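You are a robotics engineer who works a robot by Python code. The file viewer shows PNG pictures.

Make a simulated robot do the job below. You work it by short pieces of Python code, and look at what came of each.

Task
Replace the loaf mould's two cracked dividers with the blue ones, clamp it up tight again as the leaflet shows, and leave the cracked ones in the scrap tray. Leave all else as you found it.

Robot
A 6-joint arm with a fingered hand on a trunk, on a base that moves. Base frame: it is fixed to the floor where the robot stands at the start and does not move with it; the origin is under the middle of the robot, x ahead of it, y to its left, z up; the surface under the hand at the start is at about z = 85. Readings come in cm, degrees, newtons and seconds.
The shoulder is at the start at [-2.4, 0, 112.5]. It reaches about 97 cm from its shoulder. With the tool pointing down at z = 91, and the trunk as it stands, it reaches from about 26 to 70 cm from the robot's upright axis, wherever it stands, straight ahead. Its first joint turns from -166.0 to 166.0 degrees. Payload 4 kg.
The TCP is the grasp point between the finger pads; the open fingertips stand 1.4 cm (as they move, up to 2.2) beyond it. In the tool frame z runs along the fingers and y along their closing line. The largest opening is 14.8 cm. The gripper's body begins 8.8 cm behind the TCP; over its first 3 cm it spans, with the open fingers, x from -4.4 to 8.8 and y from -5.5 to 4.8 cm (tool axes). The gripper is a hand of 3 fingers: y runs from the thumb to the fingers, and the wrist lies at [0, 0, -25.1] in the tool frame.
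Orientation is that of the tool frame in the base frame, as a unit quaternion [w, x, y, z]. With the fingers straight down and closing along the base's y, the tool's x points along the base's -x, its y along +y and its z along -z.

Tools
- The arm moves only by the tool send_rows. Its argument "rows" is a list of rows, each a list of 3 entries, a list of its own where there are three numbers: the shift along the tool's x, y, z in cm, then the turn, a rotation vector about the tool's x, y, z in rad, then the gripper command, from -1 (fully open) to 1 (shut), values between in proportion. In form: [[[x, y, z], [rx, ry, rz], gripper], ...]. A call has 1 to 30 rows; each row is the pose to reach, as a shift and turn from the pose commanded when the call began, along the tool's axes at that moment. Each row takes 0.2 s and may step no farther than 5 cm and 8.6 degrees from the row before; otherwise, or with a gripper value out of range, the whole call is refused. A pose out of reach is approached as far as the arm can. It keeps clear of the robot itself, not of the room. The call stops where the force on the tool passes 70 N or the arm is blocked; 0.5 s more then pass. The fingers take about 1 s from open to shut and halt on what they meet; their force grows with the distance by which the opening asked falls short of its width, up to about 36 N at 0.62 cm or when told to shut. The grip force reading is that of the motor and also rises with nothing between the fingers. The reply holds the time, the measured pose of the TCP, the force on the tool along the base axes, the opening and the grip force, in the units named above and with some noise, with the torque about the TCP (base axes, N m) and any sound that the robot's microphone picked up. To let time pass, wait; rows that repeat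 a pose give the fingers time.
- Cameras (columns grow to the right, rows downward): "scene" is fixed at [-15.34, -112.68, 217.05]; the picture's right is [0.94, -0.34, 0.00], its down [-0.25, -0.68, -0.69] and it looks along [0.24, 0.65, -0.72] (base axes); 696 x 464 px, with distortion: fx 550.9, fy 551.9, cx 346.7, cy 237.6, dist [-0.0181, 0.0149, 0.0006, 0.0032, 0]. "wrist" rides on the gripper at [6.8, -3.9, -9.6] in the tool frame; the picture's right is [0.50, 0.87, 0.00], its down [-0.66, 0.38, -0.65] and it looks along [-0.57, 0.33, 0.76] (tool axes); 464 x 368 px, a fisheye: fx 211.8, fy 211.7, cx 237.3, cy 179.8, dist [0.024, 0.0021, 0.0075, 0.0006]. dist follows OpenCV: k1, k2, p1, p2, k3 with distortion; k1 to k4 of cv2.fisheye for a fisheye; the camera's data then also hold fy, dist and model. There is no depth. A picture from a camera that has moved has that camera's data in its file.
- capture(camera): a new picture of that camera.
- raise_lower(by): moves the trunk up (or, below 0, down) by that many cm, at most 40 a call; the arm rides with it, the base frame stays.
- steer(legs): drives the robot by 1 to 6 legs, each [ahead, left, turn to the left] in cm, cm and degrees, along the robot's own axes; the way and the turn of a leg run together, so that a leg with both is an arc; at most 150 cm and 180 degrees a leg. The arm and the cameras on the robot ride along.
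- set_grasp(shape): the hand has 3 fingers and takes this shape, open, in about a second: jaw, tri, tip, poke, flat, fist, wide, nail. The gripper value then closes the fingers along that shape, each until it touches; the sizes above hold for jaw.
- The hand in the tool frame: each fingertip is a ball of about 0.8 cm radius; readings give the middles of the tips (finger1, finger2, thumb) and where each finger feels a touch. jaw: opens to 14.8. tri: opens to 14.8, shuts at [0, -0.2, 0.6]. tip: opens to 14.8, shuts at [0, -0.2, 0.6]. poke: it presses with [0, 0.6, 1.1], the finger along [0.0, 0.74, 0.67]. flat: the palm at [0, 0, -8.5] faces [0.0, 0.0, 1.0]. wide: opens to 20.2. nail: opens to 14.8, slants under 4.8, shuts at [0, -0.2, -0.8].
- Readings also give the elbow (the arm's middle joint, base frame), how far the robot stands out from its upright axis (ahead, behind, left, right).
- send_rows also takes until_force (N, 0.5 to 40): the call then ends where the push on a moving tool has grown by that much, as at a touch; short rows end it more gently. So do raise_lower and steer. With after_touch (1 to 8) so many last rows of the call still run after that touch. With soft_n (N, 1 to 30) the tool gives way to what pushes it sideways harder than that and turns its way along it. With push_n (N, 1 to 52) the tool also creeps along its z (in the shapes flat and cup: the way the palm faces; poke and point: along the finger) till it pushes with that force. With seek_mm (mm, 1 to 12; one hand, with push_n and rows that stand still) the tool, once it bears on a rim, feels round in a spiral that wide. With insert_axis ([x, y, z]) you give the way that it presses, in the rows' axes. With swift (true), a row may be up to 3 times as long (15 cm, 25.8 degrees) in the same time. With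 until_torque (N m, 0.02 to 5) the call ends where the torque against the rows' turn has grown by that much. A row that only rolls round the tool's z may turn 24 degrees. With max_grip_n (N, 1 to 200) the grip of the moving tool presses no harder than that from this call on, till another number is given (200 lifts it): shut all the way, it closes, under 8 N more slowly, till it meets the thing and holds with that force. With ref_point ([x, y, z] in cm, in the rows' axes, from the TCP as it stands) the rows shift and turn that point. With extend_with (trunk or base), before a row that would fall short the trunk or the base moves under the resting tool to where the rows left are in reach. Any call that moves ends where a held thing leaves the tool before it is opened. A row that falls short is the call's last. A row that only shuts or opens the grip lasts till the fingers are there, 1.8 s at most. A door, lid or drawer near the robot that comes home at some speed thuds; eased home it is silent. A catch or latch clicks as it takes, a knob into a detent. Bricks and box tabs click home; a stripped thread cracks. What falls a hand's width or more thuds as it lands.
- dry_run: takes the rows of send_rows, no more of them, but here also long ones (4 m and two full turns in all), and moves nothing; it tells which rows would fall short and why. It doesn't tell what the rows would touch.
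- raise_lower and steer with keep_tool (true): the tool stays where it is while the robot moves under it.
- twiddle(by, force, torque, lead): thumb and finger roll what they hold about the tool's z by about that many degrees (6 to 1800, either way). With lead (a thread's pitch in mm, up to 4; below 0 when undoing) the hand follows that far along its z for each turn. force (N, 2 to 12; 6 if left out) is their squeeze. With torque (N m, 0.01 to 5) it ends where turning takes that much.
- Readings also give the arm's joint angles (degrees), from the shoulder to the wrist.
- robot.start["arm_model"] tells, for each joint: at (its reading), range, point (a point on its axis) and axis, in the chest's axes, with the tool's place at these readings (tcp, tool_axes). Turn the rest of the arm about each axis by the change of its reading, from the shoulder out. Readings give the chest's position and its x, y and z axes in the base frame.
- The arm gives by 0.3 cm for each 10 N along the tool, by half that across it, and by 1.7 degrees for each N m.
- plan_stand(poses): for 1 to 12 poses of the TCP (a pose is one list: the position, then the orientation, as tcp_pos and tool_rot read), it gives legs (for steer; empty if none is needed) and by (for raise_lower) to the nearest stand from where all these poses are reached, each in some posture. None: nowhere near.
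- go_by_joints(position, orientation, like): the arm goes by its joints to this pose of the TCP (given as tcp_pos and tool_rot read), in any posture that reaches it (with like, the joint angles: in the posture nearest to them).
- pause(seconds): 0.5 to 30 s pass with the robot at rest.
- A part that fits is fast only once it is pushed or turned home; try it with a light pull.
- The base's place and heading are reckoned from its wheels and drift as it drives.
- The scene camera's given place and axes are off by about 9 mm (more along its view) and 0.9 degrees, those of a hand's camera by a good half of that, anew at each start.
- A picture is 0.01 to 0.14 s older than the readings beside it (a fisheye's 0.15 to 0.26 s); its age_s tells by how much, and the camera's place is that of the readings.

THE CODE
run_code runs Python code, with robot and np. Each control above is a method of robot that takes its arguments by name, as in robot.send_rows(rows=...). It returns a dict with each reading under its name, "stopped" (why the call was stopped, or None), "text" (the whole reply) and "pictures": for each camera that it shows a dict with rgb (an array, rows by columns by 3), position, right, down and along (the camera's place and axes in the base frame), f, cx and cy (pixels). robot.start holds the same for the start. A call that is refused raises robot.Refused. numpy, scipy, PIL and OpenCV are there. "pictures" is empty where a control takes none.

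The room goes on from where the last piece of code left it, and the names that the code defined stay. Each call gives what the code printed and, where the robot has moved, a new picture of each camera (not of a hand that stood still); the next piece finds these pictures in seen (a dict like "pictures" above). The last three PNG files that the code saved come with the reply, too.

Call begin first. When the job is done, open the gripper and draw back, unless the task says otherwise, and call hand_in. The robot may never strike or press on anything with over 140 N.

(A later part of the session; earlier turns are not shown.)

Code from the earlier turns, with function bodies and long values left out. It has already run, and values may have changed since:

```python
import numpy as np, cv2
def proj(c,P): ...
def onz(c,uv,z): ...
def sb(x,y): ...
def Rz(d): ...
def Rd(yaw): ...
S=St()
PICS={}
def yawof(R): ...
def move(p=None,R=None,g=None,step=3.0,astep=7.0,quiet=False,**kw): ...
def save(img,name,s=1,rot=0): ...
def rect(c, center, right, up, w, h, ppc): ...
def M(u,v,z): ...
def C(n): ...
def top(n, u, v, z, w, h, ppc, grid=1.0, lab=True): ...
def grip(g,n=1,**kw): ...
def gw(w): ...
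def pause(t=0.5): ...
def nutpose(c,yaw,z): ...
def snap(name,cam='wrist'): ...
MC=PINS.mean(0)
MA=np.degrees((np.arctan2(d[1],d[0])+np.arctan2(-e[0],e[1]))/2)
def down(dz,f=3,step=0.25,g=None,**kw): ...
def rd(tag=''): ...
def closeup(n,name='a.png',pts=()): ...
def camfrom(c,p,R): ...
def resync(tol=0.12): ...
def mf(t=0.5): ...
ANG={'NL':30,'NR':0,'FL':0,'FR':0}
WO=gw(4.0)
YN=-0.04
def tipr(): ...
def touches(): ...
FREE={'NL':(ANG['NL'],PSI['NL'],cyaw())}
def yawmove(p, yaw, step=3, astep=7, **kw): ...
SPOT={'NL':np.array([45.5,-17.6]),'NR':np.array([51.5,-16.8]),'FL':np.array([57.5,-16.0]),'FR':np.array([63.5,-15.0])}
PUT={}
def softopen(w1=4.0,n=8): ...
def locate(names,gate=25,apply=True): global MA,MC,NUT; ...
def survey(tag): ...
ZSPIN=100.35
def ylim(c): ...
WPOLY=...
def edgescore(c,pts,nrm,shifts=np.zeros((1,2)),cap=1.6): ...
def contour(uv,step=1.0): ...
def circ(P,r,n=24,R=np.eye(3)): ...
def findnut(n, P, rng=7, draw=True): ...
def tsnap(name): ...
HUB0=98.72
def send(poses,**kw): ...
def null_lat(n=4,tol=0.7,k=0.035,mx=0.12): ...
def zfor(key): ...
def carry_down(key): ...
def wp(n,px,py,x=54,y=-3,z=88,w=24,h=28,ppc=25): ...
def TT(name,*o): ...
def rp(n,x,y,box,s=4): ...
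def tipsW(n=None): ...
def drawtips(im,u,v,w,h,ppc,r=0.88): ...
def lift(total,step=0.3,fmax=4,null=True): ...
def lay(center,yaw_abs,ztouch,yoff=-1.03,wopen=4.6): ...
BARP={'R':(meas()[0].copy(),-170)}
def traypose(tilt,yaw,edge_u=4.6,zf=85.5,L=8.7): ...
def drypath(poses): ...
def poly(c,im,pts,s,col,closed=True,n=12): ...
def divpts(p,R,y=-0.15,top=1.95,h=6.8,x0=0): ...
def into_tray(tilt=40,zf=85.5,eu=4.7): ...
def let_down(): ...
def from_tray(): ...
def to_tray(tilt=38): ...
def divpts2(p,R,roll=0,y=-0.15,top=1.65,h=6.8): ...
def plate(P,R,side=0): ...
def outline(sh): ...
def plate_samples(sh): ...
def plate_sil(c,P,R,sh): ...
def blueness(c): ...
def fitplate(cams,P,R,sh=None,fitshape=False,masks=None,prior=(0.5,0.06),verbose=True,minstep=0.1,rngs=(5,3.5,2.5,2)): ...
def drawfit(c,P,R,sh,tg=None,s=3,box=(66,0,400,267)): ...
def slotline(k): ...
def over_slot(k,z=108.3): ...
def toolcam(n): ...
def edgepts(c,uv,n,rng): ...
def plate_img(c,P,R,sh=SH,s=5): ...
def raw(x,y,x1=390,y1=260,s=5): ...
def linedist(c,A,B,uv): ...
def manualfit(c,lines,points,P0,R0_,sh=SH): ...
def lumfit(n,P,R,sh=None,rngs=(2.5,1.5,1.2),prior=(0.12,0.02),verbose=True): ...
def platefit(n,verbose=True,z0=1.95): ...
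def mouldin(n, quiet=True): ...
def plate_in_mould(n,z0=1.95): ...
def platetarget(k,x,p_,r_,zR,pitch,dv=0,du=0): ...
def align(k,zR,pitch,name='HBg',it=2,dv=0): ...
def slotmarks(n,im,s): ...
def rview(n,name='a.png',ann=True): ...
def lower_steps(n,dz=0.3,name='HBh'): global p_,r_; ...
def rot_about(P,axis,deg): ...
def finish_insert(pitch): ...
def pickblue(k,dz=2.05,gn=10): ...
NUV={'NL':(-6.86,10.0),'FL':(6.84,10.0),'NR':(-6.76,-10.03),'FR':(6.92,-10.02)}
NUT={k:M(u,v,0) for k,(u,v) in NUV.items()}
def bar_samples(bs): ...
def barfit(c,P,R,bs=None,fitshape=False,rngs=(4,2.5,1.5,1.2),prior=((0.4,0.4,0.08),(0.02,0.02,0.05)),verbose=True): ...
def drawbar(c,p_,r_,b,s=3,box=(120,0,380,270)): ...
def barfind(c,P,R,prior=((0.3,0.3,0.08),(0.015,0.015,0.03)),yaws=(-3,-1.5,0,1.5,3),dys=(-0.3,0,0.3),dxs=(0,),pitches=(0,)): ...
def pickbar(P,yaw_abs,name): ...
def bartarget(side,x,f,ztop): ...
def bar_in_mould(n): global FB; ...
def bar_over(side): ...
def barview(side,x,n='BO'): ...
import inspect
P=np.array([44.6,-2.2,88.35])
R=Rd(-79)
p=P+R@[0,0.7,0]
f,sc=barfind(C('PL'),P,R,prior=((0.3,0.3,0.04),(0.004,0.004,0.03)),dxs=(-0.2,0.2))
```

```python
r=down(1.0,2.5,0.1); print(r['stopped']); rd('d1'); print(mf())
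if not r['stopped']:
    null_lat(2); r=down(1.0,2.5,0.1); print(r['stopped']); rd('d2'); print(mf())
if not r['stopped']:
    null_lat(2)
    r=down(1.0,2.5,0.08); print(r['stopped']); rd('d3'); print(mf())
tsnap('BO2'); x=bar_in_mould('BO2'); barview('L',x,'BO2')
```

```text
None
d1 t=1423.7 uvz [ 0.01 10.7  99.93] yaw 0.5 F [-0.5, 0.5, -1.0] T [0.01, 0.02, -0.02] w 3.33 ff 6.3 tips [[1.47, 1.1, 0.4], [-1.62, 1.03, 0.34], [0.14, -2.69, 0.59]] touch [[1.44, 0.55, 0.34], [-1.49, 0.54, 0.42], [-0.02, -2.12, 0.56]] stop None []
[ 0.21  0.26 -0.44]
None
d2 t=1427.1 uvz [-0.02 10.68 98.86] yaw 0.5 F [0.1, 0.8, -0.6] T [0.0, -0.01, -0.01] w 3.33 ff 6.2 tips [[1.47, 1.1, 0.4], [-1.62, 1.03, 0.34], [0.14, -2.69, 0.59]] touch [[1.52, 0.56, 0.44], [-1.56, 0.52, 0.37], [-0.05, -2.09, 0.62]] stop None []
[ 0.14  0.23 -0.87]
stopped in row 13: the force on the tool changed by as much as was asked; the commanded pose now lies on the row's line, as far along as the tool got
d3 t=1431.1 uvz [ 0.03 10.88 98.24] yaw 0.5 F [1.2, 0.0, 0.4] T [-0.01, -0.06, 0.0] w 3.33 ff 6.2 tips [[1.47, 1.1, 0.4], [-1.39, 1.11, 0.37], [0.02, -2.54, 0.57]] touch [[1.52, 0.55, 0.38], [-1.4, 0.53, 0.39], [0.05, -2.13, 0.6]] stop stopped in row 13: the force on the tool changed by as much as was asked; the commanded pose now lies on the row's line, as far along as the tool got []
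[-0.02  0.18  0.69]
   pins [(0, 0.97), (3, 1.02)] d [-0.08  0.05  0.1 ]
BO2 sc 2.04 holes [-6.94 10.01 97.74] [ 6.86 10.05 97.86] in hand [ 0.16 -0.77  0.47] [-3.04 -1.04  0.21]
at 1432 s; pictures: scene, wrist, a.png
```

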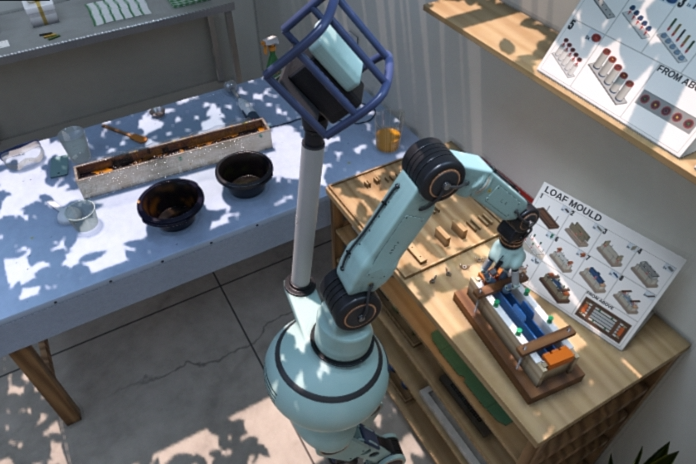

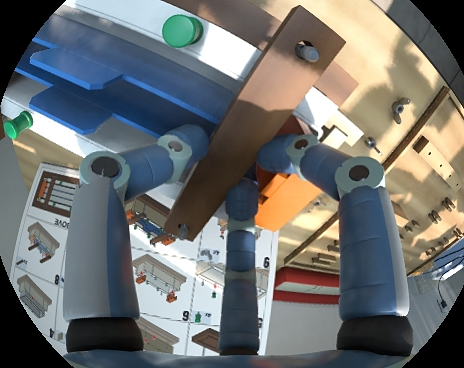

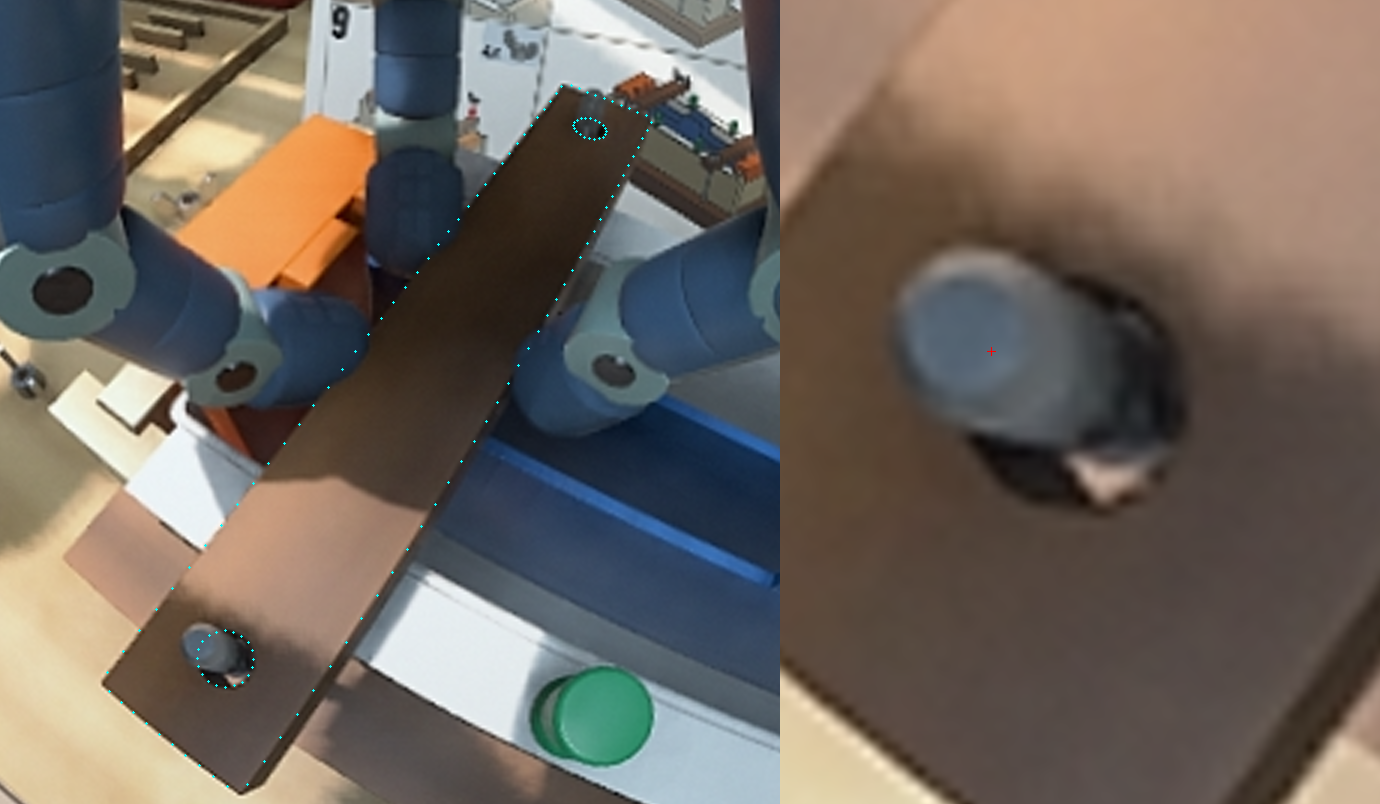

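```python
r=down(0.2,3,0.04); print(r['stopped']); rd('press'); print(mf())
p0=S.p.copy(); dv=Rz(MA)@np.array([0,-1,0.])
send([(p0+dv*s+[0,0,0.05],S.R,gw(w)) for s,w in ((0,3.6),(0.05,3.75),(0.1,3.9),(0.15,4.0),(0.2,4.1),(0.2,4.1))]); pause(0.5); rd('open')
lift(2.4,0.6,null=False); move(S.p+[0,0,3.5],quiet=True); tsnap('L_done'); rd()
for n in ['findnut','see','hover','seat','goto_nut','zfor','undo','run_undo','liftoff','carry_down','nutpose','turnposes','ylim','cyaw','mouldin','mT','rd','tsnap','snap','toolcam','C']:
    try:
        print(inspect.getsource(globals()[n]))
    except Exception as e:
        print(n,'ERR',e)
```

```text
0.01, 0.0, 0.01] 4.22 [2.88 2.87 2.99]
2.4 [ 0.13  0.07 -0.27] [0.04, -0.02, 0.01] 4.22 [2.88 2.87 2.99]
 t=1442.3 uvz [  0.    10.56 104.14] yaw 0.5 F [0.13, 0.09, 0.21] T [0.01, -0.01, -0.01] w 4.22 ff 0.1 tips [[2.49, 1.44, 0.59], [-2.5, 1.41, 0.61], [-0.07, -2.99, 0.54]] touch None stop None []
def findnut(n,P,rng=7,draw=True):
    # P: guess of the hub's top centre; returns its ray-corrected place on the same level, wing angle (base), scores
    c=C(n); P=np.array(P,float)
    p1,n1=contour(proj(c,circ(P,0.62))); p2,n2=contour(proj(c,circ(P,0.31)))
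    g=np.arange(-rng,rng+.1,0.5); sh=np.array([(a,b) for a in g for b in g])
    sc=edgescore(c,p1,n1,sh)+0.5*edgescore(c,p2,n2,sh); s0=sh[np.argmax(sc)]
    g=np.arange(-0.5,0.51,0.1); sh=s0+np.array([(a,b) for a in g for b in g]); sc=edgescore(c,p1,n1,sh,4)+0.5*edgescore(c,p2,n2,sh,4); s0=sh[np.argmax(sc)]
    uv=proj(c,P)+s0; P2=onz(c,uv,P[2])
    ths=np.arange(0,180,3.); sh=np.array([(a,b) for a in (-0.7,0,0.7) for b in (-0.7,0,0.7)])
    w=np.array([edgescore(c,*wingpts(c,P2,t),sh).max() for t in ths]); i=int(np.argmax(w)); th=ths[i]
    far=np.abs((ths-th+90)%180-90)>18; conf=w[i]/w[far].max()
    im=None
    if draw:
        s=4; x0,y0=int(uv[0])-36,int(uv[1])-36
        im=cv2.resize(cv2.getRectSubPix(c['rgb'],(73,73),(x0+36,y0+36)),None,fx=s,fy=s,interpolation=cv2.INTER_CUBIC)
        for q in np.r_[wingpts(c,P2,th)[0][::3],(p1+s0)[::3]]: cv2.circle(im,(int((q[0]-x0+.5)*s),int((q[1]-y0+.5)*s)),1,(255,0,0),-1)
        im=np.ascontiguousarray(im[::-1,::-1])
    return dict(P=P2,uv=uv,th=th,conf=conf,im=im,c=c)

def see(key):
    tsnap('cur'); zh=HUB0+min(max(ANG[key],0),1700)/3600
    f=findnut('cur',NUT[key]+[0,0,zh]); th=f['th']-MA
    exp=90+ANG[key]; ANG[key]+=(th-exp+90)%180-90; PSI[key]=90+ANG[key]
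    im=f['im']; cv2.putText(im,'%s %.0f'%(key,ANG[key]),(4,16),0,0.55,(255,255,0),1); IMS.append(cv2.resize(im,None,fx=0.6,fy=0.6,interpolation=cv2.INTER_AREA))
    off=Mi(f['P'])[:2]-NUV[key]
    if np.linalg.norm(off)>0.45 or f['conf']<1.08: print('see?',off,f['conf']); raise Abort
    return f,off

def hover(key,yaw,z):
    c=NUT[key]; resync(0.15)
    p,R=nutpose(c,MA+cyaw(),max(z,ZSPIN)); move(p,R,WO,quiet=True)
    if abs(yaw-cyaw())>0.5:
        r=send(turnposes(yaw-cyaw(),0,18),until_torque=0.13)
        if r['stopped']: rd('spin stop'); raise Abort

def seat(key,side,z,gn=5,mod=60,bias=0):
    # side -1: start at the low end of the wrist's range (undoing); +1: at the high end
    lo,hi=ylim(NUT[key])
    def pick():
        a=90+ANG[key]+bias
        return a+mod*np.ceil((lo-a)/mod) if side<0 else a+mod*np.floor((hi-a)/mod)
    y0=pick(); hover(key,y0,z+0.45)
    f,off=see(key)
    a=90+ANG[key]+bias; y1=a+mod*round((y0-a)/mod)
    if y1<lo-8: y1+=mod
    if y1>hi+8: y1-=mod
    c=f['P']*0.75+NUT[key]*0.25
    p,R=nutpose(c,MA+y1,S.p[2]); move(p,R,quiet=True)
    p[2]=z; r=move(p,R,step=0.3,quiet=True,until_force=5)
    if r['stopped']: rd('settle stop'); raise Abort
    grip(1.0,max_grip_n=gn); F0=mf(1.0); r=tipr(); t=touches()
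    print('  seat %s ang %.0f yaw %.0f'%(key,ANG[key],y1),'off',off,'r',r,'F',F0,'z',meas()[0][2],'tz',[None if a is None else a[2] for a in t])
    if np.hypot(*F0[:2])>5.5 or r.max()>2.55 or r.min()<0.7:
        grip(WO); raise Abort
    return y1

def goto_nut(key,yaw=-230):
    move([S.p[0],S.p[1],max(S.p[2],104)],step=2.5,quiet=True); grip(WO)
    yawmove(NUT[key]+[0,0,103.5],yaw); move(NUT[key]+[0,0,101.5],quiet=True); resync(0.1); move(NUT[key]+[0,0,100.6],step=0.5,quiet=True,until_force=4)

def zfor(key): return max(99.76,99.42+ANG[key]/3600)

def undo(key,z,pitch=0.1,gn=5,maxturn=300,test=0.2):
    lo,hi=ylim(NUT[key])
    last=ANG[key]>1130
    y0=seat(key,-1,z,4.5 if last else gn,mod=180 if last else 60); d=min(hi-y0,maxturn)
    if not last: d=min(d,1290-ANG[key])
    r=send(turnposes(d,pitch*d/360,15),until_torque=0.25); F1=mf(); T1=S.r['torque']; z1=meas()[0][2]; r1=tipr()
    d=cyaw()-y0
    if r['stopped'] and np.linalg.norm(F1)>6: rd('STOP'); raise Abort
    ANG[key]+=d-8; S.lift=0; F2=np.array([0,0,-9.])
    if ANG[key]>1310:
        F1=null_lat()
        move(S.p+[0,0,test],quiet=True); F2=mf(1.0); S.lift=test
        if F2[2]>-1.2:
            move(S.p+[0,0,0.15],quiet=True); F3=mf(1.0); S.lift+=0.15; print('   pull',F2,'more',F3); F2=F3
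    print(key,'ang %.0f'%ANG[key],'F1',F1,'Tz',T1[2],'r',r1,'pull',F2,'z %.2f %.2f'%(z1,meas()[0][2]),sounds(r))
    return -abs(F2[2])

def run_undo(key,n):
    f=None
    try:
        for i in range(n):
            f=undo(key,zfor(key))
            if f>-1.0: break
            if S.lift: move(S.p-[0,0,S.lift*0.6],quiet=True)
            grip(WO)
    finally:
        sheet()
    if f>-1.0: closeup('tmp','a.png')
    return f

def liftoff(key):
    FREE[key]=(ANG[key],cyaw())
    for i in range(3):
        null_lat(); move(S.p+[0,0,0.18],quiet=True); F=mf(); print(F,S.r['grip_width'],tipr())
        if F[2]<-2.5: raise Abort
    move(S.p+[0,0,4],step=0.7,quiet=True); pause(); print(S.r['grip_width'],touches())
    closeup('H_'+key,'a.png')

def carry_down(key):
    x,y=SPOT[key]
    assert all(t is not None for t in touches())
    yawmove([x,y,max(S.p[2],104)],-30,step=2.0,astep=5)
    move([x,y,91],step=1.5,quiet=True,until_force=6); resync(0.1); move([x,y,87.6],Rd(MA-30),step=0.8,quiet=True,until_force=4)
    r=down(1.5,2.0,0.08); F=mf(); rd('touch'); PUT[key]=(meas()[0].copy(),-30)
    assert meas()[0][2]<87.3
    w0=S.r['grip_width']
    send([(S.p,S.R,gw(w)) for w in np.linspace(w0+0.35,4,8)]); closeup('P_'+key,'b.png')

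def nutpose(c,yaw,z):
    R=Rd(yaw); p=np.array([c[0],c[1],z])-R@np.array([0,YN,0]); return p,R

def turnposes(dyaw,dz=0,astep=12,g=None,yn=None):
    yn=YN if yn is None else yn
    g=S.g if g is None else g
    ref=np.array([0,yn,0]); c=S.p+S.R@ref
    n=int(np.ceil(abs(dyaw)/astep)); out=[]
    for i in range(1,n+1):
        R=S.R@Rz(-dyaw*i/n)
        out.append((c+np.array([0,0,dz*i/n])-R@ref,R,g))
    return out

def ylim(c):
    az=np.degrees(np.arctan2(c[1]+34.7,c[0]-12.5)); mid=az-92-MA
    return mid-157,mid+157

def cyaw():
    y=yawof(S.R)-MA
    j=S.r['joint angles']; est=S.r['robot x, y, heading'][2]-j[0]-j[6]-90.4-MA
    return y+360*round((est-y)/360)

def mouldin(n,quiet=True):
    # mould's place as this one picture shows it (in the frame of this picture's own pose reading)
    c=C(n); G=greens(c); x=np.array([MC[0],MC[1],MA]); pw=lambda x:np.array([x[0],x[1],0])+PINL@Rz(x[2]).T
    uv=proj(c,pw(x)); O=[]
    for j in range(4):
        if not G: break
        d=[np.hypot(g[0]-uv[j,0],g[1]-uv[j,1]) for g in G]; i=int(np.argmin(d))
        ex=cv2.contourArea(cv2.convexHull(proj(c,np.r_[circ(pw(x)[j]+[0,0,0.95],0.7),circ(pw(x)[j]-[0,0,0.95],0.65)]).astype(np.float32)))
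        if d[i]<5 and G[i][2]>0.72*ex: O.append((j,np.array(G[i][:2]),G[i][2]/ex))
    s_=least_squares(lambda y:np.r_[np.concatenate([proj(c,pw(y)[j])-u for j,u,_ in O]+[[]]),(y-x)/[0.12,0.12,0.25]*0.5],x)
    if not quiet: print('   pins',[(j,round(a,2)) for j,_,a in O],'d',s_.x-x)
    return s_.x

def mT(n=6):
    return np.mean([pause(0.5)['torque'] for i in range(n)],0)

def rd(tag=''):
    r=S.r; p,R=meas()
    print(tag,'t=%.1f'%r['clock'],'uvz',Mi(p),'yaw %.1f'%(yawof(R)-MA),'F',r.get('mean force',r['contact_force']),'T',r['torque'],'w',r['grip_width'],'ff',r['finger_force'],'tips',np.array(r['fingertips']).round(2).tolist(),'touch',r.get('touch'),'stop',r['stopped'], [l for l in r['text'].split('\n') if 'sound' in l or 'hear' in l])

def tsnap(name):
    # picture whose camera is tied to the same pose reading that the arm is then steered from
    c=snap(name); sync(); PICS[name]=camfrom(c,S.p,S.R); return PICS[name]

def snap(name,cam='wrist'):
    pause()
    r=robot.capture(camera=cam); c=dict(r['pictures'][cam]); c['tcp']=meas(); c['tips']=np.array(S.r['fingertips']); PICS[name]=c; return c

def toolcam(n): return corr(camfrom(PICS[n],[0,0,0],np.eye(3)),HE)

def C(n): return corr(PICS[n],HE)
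at 1442 s; pictures: scene, wrist
```

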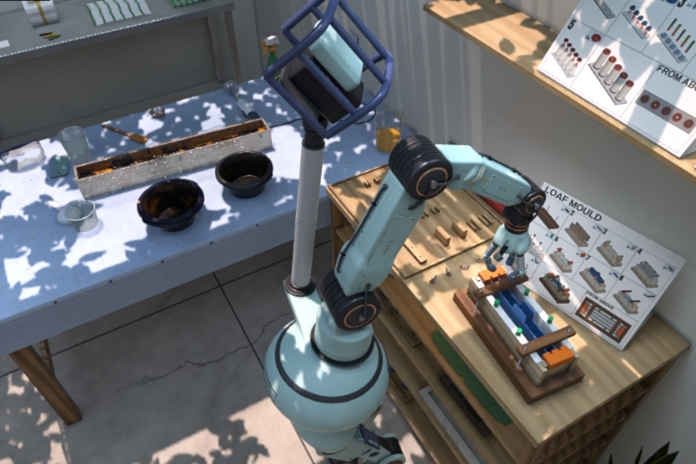

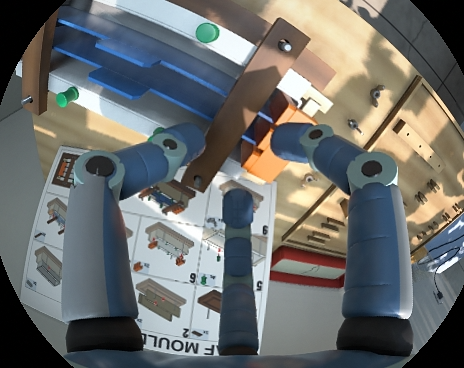

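```python
print(PUT,FREE,ANG,ZSPIN,HUB0,MC,MA)
for k in SPOT:
    try:
        f=findnut('P_'+k,[*SPOT[k],85.87]); print(k,f['P'],f['th'],f['conf'],ylim(SPOT[k]),ylim(NUT[k]))
    except Exception as e: print(k,e)
```

```text
{'NL': (array([ 45.53, -17.8 ,  86.43]), -30), 'NR': (array([ 51.67, -16.7 ,  87.19]), -30), 'FR': (array([ 63.3 , -14.94,  86.6 ]), -30), 'FL': (array([ 57.51, -15.99,  86.53]), -30)} {'NL': (np.float64(1649.0631809253753), np.float64(59.06318092537526), np.float64(71.06318092537529)), 'NR': (np.float64(1489.9950377772832), np.float64(34.99503777728316)), 'FR': (np.float64(1563.9910323719803), np.float64(41.99103237198026)), 'FL': (np.float64(1575.546931497643), np.float64(53.54693149764305))} {'NL': np.float64(1649.0631809253753), 'NR': np.float64(1489.9950377772832), 'FL': np.float64(1575.546931497643), 'FR': np.float64(1563.9910323719803)} 100.35 98.72 [ 57.83 -43.84   0.  ] 3.435940016348328
NL [ 45.5  -17.6   85.87] 27.0 1.6843134834090496 (np.float64(-225.04357046445557), np.float64(88.95642953554442)) (np.float64(-251.78323267798731), np.float64(62.216767322012686))
NR [ 51.25 -16.52  85.87] 84.0 2.53532842645865 (np.float64(-227.78203057090883), np.float64(86.21796942909118)) (np.float64(-278.9584365889214), np.float64(35.04156341107857))
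FL [ 57.03 -16.08  85.87] 153.0 1.4321550726825962 (np.float64(-229.87034098374372), np.float64(84.12965901625628)) (np.float64(-251.04419779764112), np.float64(62.955802202358896))
FR [ 62.97 -15.08  85.87] 153.0 1.4329627251692159 (np.float64(-231.31566429804724), np.float64(82.68433570195276)) (np.float64(-271.9501924893396), np.float64(42.0498075106604))
at 1442 s; pictures: none, as the robot has not moved
```

```python
nm=survey('S9'); locate(nm,gate=10)
ims=[top(n,0,0,97.75,28,20,26) for n in nm]
save(np.vstack(ims[:2]),'a.png')
```

```text
mould [ 57.75 -43.82   3.55] shift [-0.08  0.02  0.11] n 12 rms 0.74
at 1452 s; pictures: scene, wrist, a.png
```

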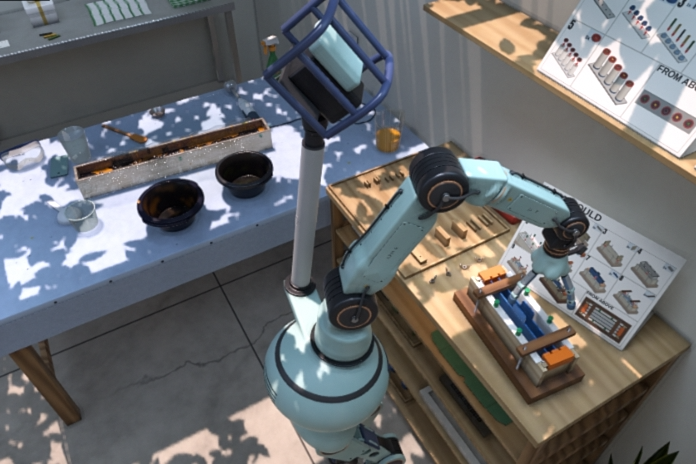

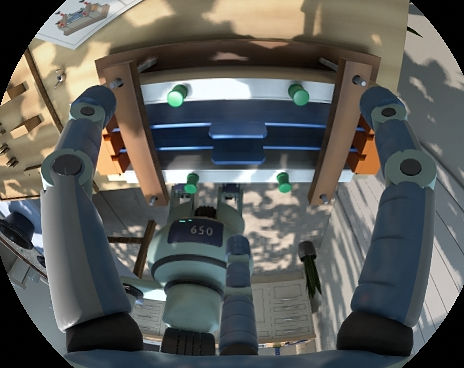

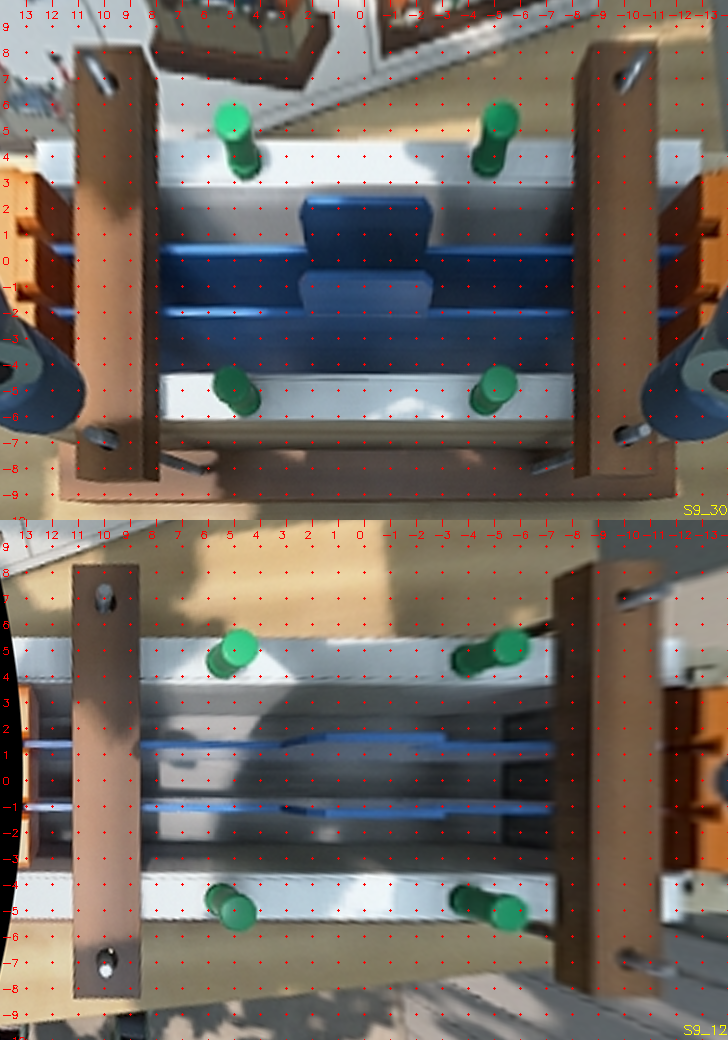

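```python
MC=np.array([57.79,-43.83,0]); MA=3.49; NUT={k:M(u,v,0) for k,(u,v) in NUV.items()}
TAB={'NL':([45.5,-17.6,85.87],27.),'NR':([51.25,-16.52,85.87],-96.),'FL':([57.03,-16.08,85.87],-27.),'FR':([62.97,-15.08,85.87],-27.)}
def overnut(key):
    P,ya=TAB[key]; P=np.array(P)
    move([S.p[0],S.p[1],max(S.p[2],105)],quiet=True); grip(WO,max_grip_n=5)
    yawmove([P[0],P[1],105],ya-MA); move([P[0],P[1],91],step=2,quiet=True,until_force=8); resync(0.1)
    p,R=nutpose(P,ya,88.2); r=move(p,R,step=0.8,quiet=True,until_force=4); assert not r['stopped']
    tsnap('T_'+key); f=findnut('T_'+key,P); th=ya+(f['th']-ya+90)%180-90
    print(key,f['P'],th,f['conf']); save(f['im'],'b.png'); TAB[key]=(f['P'],th); return f
f=overnut('NL')
```

```text
NL [ 45.5  -17.71  85.87] 27.0 1.1641674930076944
at 1471 s; pictures: scene, wrist, b.png
```

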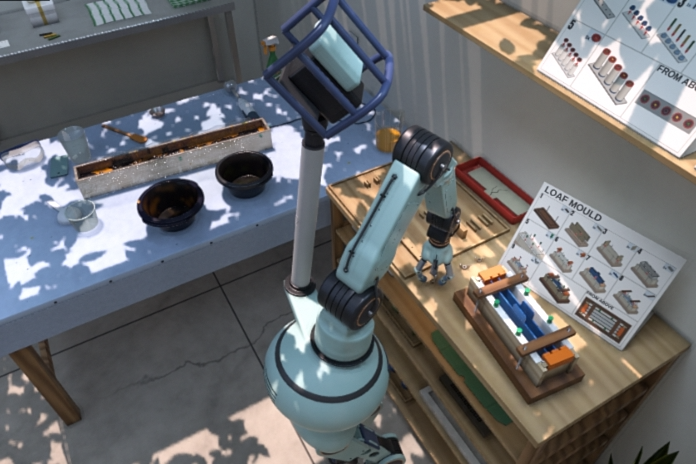

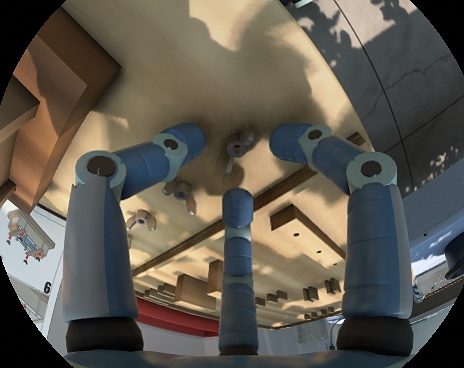

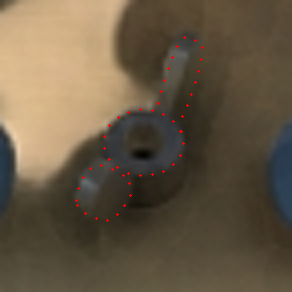

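```python
def nut_in_hand(n,zt):
    # hub top centre in the tool frame (z given), via a pseudo base frame with z up
    c=camfrom(PICS[n],[0,0,0],Rd(0)); PICS['_h']=c
    f=findnut('_h',[0,YN,-zt]); f['T']=Rd(0).T@f['P']; f['rel']=(f['th']+90)%180-90; return f
def takenut(key,z=86.64):
    P,ya=TAB[key]; p,R=nutpose(P,ya,87.4); move(p,R,step=0.4,quiet=True,until_force=4)
    r=down(87.4-z,2.5,0.08); rd('down')
    if r['stopped']: move(S.p+[0,0,0.15],quiet=True)
    grip(1.0,max_grip_n=4.5); pause(1.5); rd('grip'); zg=np.mean([pause()['tcp_pos'][2] for i in range(3)]); print('zg',zg,tipr())
    assert all(t is not None for t in touches())
    move(S.p+[0,0,0.6],step=0.2,quiet=True); move(S.p+[0,0,3],step=0.8,quiet=True); pause(1); snap('G_'+key); rd('held')
    ZT[key]=zg-85.87; f=nut_in_hand('G_'+key,ZT[key]); print('in hand',f['T'],f['rel'],f['conf']); save(f['im'],'b.png'); closeup('tmp','a.png'); return f
ZT={}
print(S.r.keys())
f=takenut('NL')
```

```text
dict_keys(['stopped', 'text', 'clock', 'tcp_pos', 'tool_rot', 'contact_force', 'mean force', 'torque', 'grip_width', 'finger_force', 'shape', 'fingertips', 'joint angles', 'elbow', 'trunk travel left (down, up)', 'robot x, y, heading', 'stands out', 'chest position', 'chest axes', 'pictures'])
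down t=1474.5 uvz [-10.74  26.87  86.71] yaw 23.7 F [0.5, -0.3, 0.2] T [0.0, 0.0, 0.0] w 4.11 ff 0.0 tips [[2.44, 1.45, 0.59], [-2.39, 1.44, 0.6], [-0.01, -2.87, 0.65]] touch None stop None []
grip t=1477.7 uvz [-10.77  26.86  86.75] yaw 23.7 F [-0.23, -0.27, 2.3] T [-0.03, -0.01, -0.04] w 0.63 ff 4.7 tips [[0.79, 0.53, 0.56], [-1.0, 0.72, 0.53], [0.05, -1.31, 0.56]] touch [[0.49, 0.0, 0.71], [-0.79, 0.18, 0.75], [-0.15, -0.81, 0.91]] stop None []
zg 86.75 [0.95 1.21 1.34]
held t=1483.0 uvz [-10.69  26.9   90.36] yaw 23.7 F [0.11, -0.38, -0.2] T [0.03, -0.04, -0.02] w 0.68 ff 3.5 tips [[0.63, 0.36, 0.37], [-0.83, 0.51, 0.53], [-0.02, -0.86, 0.52]] touch [[0.26, -0.08, 0.7], [-0.76, 0.01, 1.21], None] stop None []
in hand [-0.11 -0.28  0.88] -6.0 1.1269390585229664
at 1483 s; pictures: scene, wrist, b.png, a.png
```

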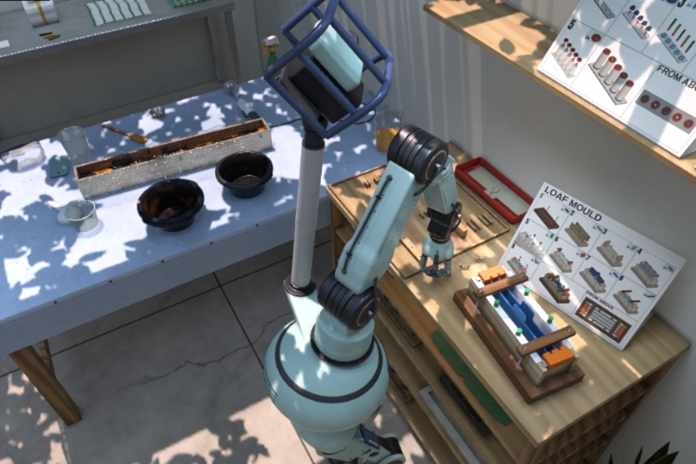

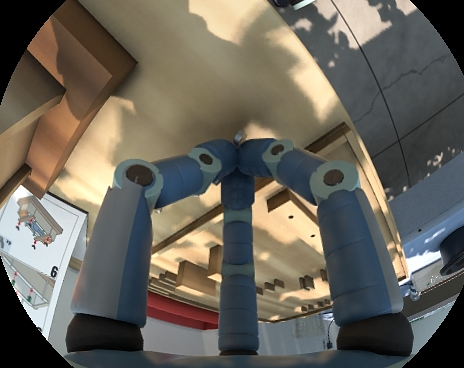

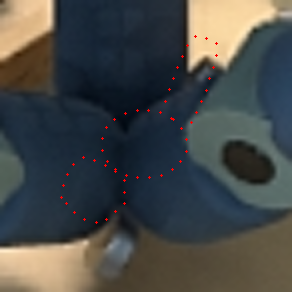

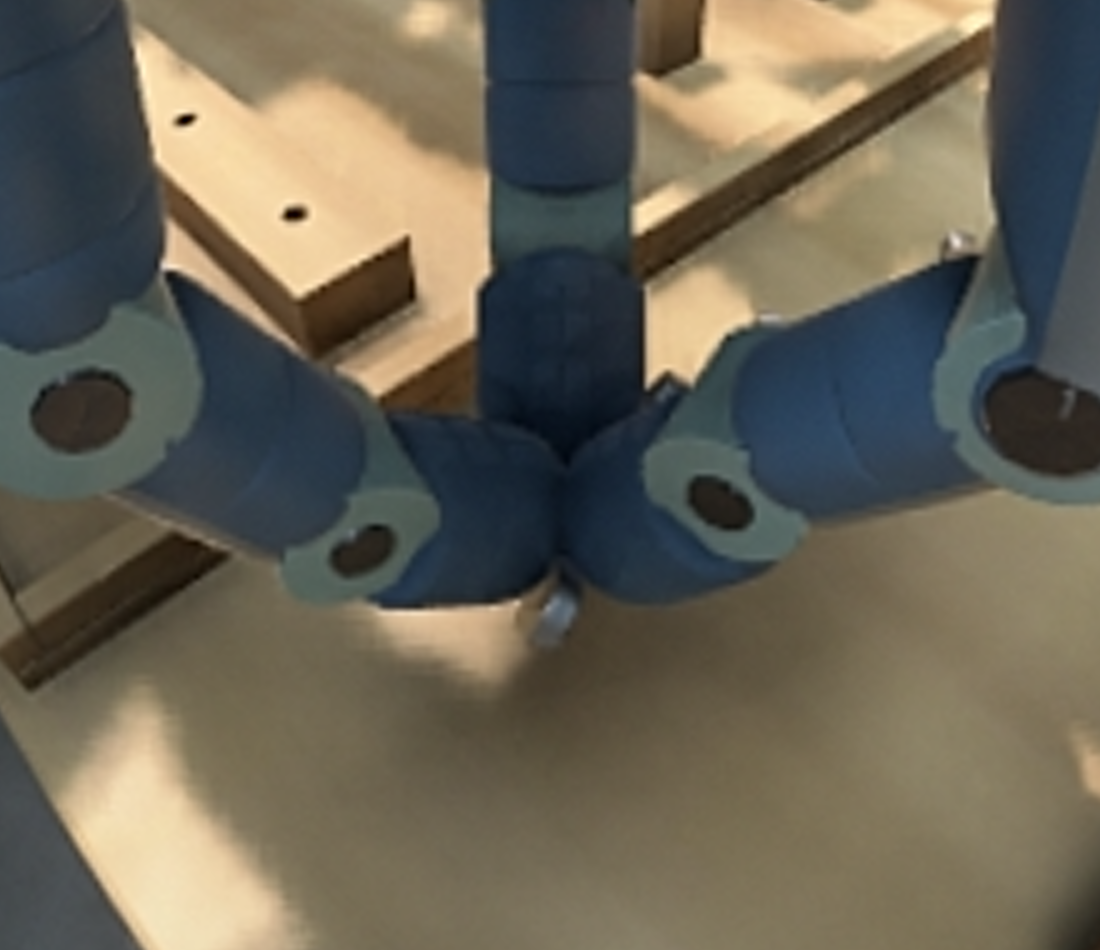

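```python
move(S.p-[0,0,2.0],step=0.5,quiet=True,until_force=3)
r=down(1.9,1.8,0.08); print(r['stopped']); mf(); rd('touch'); closeup('tmp','a.png')
```

```text
stopped in row 17: the force on the tool changed by as much as was asked; the commanded pose now lies on the row's line, as far along as the tool got
touch t=1489.1 uvz [-10.73  26.87  87.06] yaw 23.7 F [0.02, -0.04, 0.48] T [0.02, -0.04, 0.02] w 0.7 ff 3.6 tips [[0.66, 0.38, 0.33], [-0.83, 0.51, 0.53], [-0.02, -0.86, 0.52]] touch [[0.26, 0.01, 0.74], [-0.69, 0.02, 1.17], [-0.07, -0.7, 1.13]] stop None []
at 1490 s; pictures: scene, wrist, a.png
```

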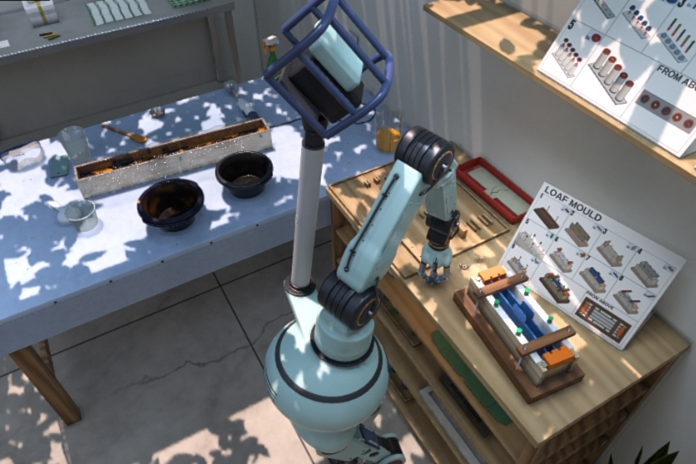

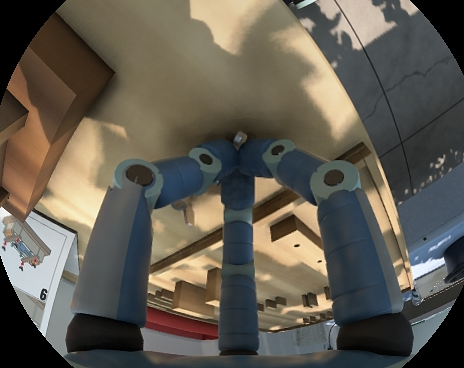

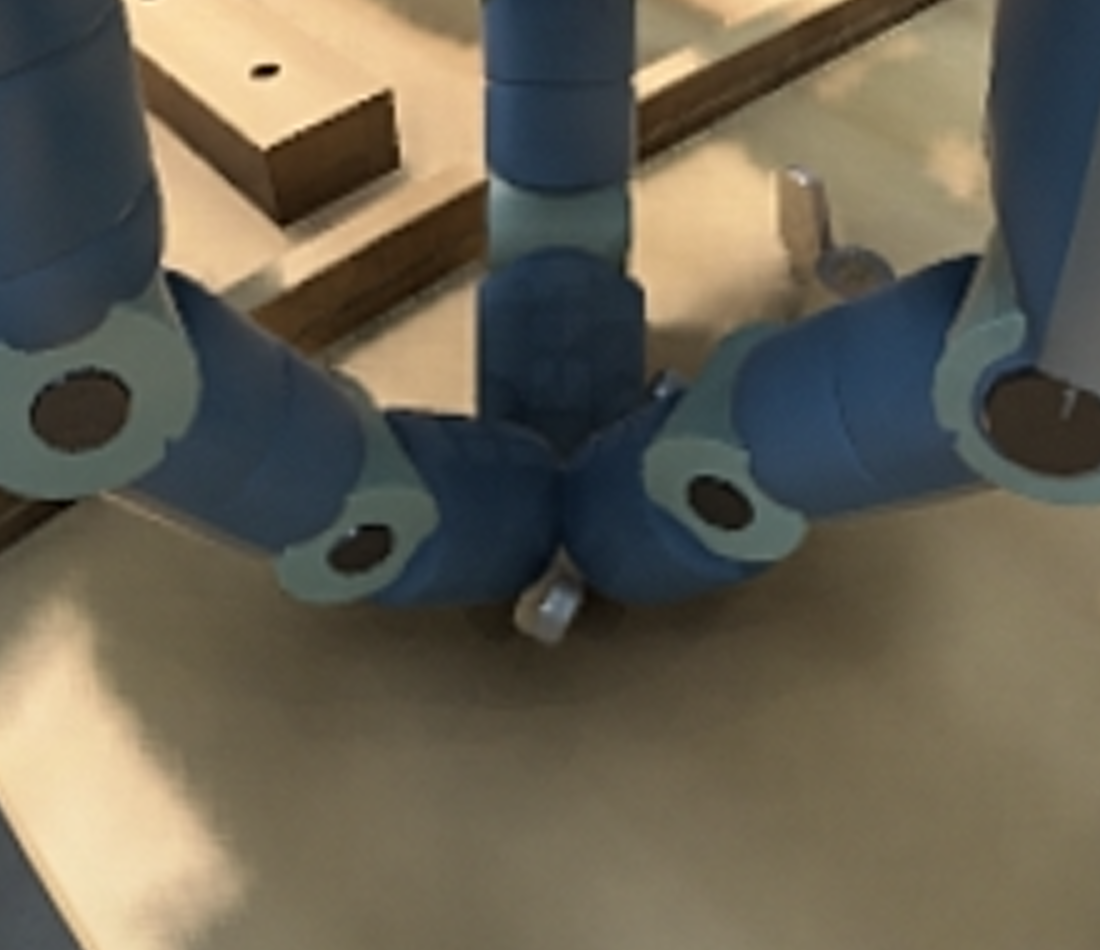

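```python
softopen(4.0,10); pause(); 
move([S.p[0],S.p[1],88.2],step=0.5,quiet=True)
def renut(key):
    P,ya=TAB[key]; tsnap('T_'+key); f=findnut('T_'+key,P,rng=9); th=ya+(f['th']-ya+90)%180-90
    print(key,f['P'],th,f['conf']); save(f['im'],'b.png'); TAB[key]=(f['P'],th); return f
f=renut('NL')
```

```text
NL [ 45.31 -16.86  85.87] 54.0 1.1411896560289136
at 1495 s; pictures: scene, wrist, b.png
```

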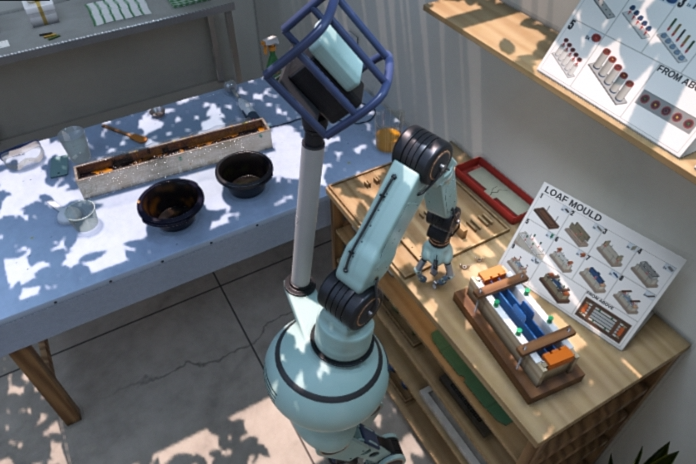

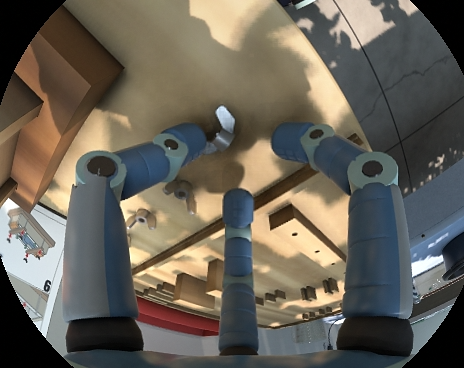

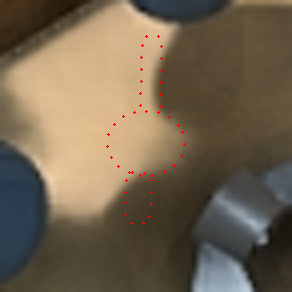

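```python
move([S.p[0],S.p[1],90.0],step=0.6,quiet=True); grip(gw(7))
P=onz(C('T_NL'),np.array([222,132.]),85.5); print(P)
nm=[]
for ya in (27,-40,-110):
    yawmove([P[0],P[1],89.5],ya-MA); n='X_%d'%ya; tsnap(n); nm.append(n)
def crop(n,P,s=6,h=36):
    c=C(n); uv=proj(c,P); im=cv2.resize(cv2.getRectSubPix(c['rgb'],(2*h+1,2*h+1),(float(uv[0]),float(uv[1]))),None,fx=s,fy=s,interpolation=cv2.INTER_CUBIC); return np.ascontiguousarray(im[::-1,::-1])
save(np.hstack([crop(n,P) for n in nm]),'a.png')
```

```text
[ 45.67 -19.13  85.5 ]
at 1503 s; pictures: scene, wrist, a.png
```

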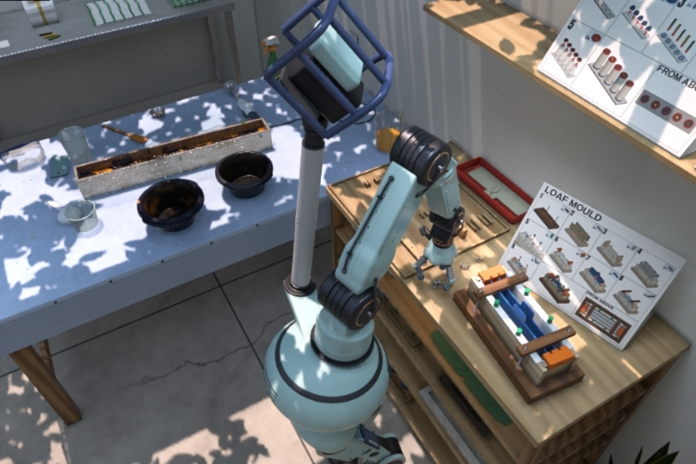

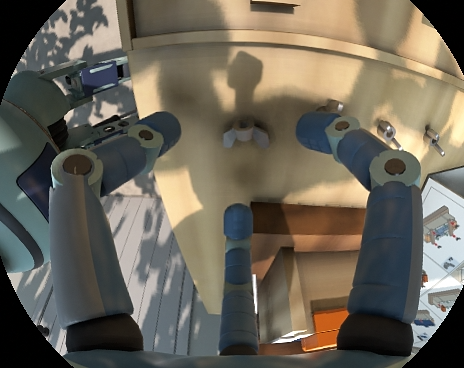

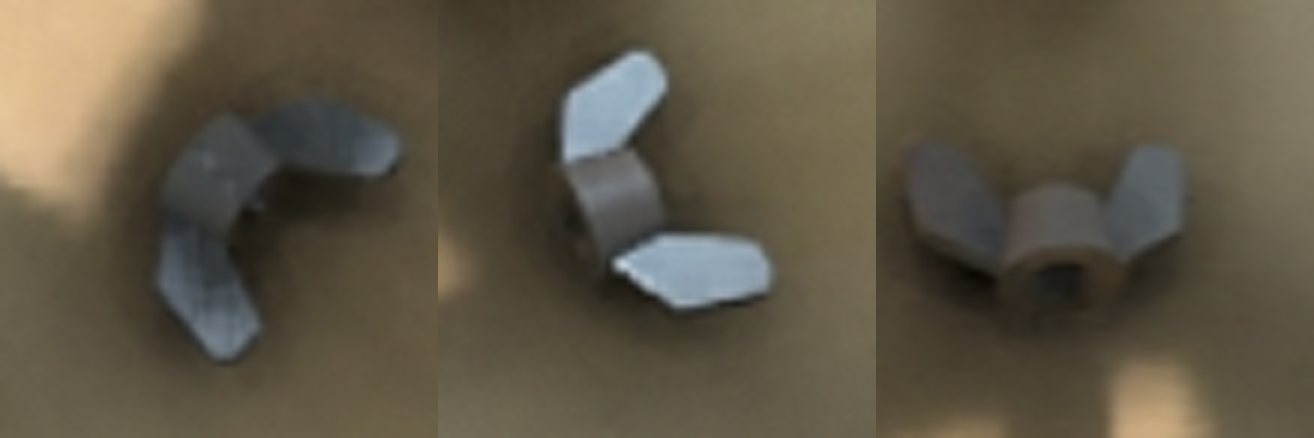

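```python
print(WPOLY)
def wt(n,P,z,w=5,ppc=80):
    c=C(n); im=rect(c,[P[0],P[1],z],[0,-1,0],[1,0,0],w,w,ppc).copy(); H=im.shape[0]
    for y in np.arange(np.ceil(P[1]-w/2),P[1]+w/2,0.5):
        xx=int(H/2-(y-P[1])*ppc)
        if y%1==0: cv2.putText(im,'%g'%y,(xx-12,12),0,0.4,(255,0,0),1)
        for x in np.arange(np.ceil(P[0]-w/2),P[0]+w/2,0.5):
            yy=int(H/2-(x-P[0])*ppc); cv2.circle(im,(xx,yy),1,(255,0,0),-1)
            if x%1==0: cv2.putText(im,'%g'%x,(2,yy+4),0,0.4,(255,0,0),1)
    return im
PX=P.copy()
save(np.hstack([wt(n,PX,85.65) for n in nm]),'a.png')
```

```text
[[ 0.66 -0.65]
 [ 1.2  -0.5 ]
 [ 1.5  -0.05]
 [ 1.68  0.5 ]
 [ 1.62  0.8 ]
 [ 1.42  0.93]
 [ 1.18  0.85]
 [ 0.9   0.45]
 [ 0.68  0.  ]]
at 1503 s; pictures: a.png
```

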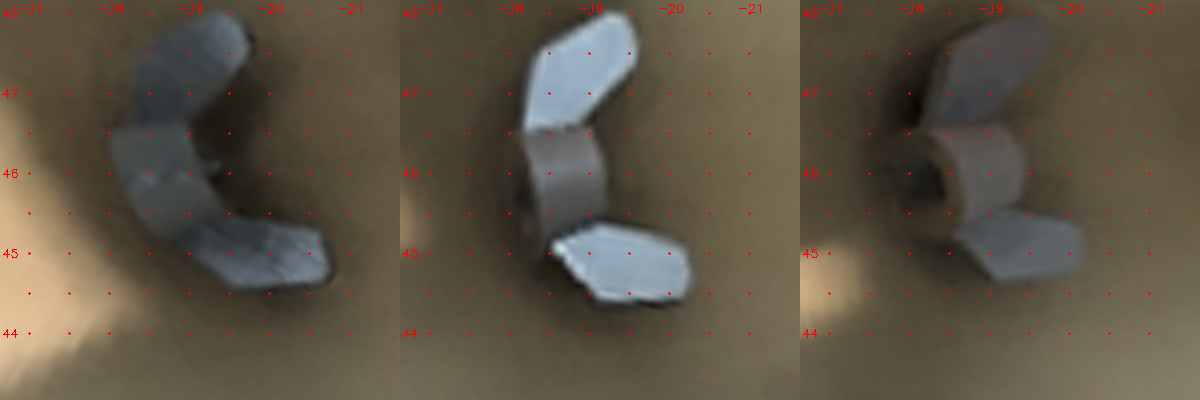

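```python
from scipy.optimize import minimize
WP2=np.array([[0.62,0.1],[1.38,0.5],[1.72,1.4],[1.62,1.65],[1.35,1.7],[1.1,1.5],[0.62,0.85]])
def nutR(az,tilt,roll):
    # nut frame: x wing line, z axis; lying: tilt 0 => axis horizontal along azimuth az
    e=np.array([np.cos(np.radians(az))*np.cos(np.radians(tilt)),np.sin(np.radians(az))*np.cos(np.radians(tilt)),np.sin(np.radians(tilt))])
    w=np.array([-np.sin(np.radians(az)),np.cos(np.radians(az)),0]); return np.c_[w,np.cross(e,w),e]@Rz(roll)
def nutparts(B,R,wp=WP2,H=0.85,r=0.63):
    hub=np.r_[circ([0,0,0],r),circ([0,0,H],r)]
    W=[np.array([[sg*a,t,h] for a,h in wp for t in (-0.13,0.13)]) for sg in (1,-1)]
    return [B+q@R.T for q in [hub]+W]
def nutedges(c,B,R,**kw):
    parts=nutparts(B,R,**kw); uv=[proj(c,q) for q in parts]; hulls=[cv2.convexHull(u.astype(np.float32)) for u in uv]; Ps=[];Ns=[]
    for i,u in enumerate(uv):
        p,n=contour(u); k=np.ones(len(p),bool)
        for j,h in enumerate(hulls):
            if j!=i: k&=np.array([cv2.pointPolygonTest(h,(float(a),float(b)),True)<-0.3 for a,b in p])
        Ps.append(p[k]); Ns.append(n[k])
    return np.concatenate(Ps),np.concatenate(Ns)
def nutfit(names,x0,sig=(0.1,0.1,0.1,4,4,6),iters=3):
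    cs=[C(n) for n in names]; sig=np.array(sig)
    def cost(y):
        x=x0+y*sig; R=nutR(*x[3:]); return -np.mean([edgescore(c,*nutedges(c,x[:3],R),cap=2.5)[0] for c in cs])
    best=None; rng=np.random.default_rng(0)
    for i in range(iters):
        y0=rng.normal(size=6)*(0.7 if i else 0)
        s=minimize(cost,y0,method='Nelder-Mead',options=dict(initial_simplex=np.r_[y0[None],y0+np.eye(6)],xatol=0.05,fatol=1e-3,maxfev=350))
        if best is None or s.fun<best.fun: best=s
    return x0+best.x*sig,-best.fun
def nutdraw(n,x,s=6,h=36):
    c=C(n); uv=np.round(proj(c,x[:3]+0.7*nutR(*x[3:])[:,2])); im=cv2.resize(cv2.getRectSubPix(c['rgb'],(2*h+1,2*h+1),(float(uv[0]),float(uv[1]))),None,fx=s,fy=s,interpolation=cv2.INTER_CUBIC)
    for q in nutedges(c,x[:3],nutR(*x[3:]))[0][::2]: cv2.circle(im,(int((q[0]-uv[0]+h+.5)*s),int((q[1]-uv[1]+h+.5)*s)),1,(255,0,0),-1)
    return np.ascontiguousarray(im[::-1,::-1])
for roll in (-15,15):
    x,sc=nutfit(nm,np.array([45.85,-18.3,85.65,-77,0,roll])); print(x,sc)
    if roll==-15 or sc>sb: xb,sb=x,sc
save(np.hstack([nutdraw(n,xb) for n in nm]),'a.png'); print([q[:,2].min() for q in nutparts(xb[:3],nutR(*xb[3:]))])
```

```text
[ 45.97 -18.3   85.39 -75.43   2.48   6.5 ] 1.1943404322685676
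[ 45.97 -18.31  85.34 -74.99   3.87   7.15] 1.200523221597663
[np.float64(84.71901805230743), np.float64(85.29777289884794), np.float64(85.07632787033815)]
at 1503 s; pictures: a.png
```

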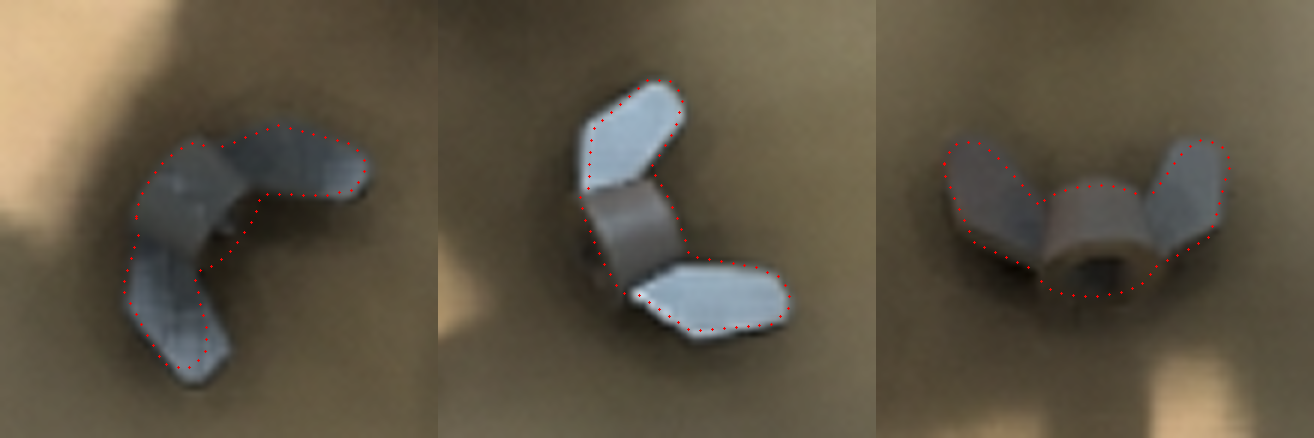

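```python
B=np.array([45.97,-18.31,85.37]); e=np.array([np.cos(np.radians(-75.5)),np.sin(np.radians(-75.5)),0])
move([S.p[0],S.p[1],90.5],quiet=True); grip(WO,max_grip_n=10)
R=Rd(-165.5); tt=np.mean([pause()['fingertips'][2] for i in range(3)],0); print(tt)
p=B+0.25*e-R@[tt[0],tt[1],0]; p[2]=90.5
yawmove(p,-165.5-MA); resync(0.1); p[2]=88.5; move(p,R,step=0.5,quiet=True,until_force=3)
tsnap('Y0'); x,sc=nutfit(['Y0'],xb,sig=(0.1,0.1,0.001,2,0.01,0.01)); print(x,sc)
th=S.p+S.R@tt; print('thumb',th,(th-x[:3])@e,(th-x[:3])@np.cross([0,0,1],e))
save(nutdraw('Y0',x,s=8),'a.png')
```

```text
[ 0.04 -2.82  0.6 ]
[ 46.14 -18.33  85.34 -73.88   3.86   7.15] 0.9415313219566266
thumb [ 46.13 -18.51  87.76] 0.1763278389345097 -0.05556762175805638
at 1511 s; pictures: scene, wrist, a.png
```

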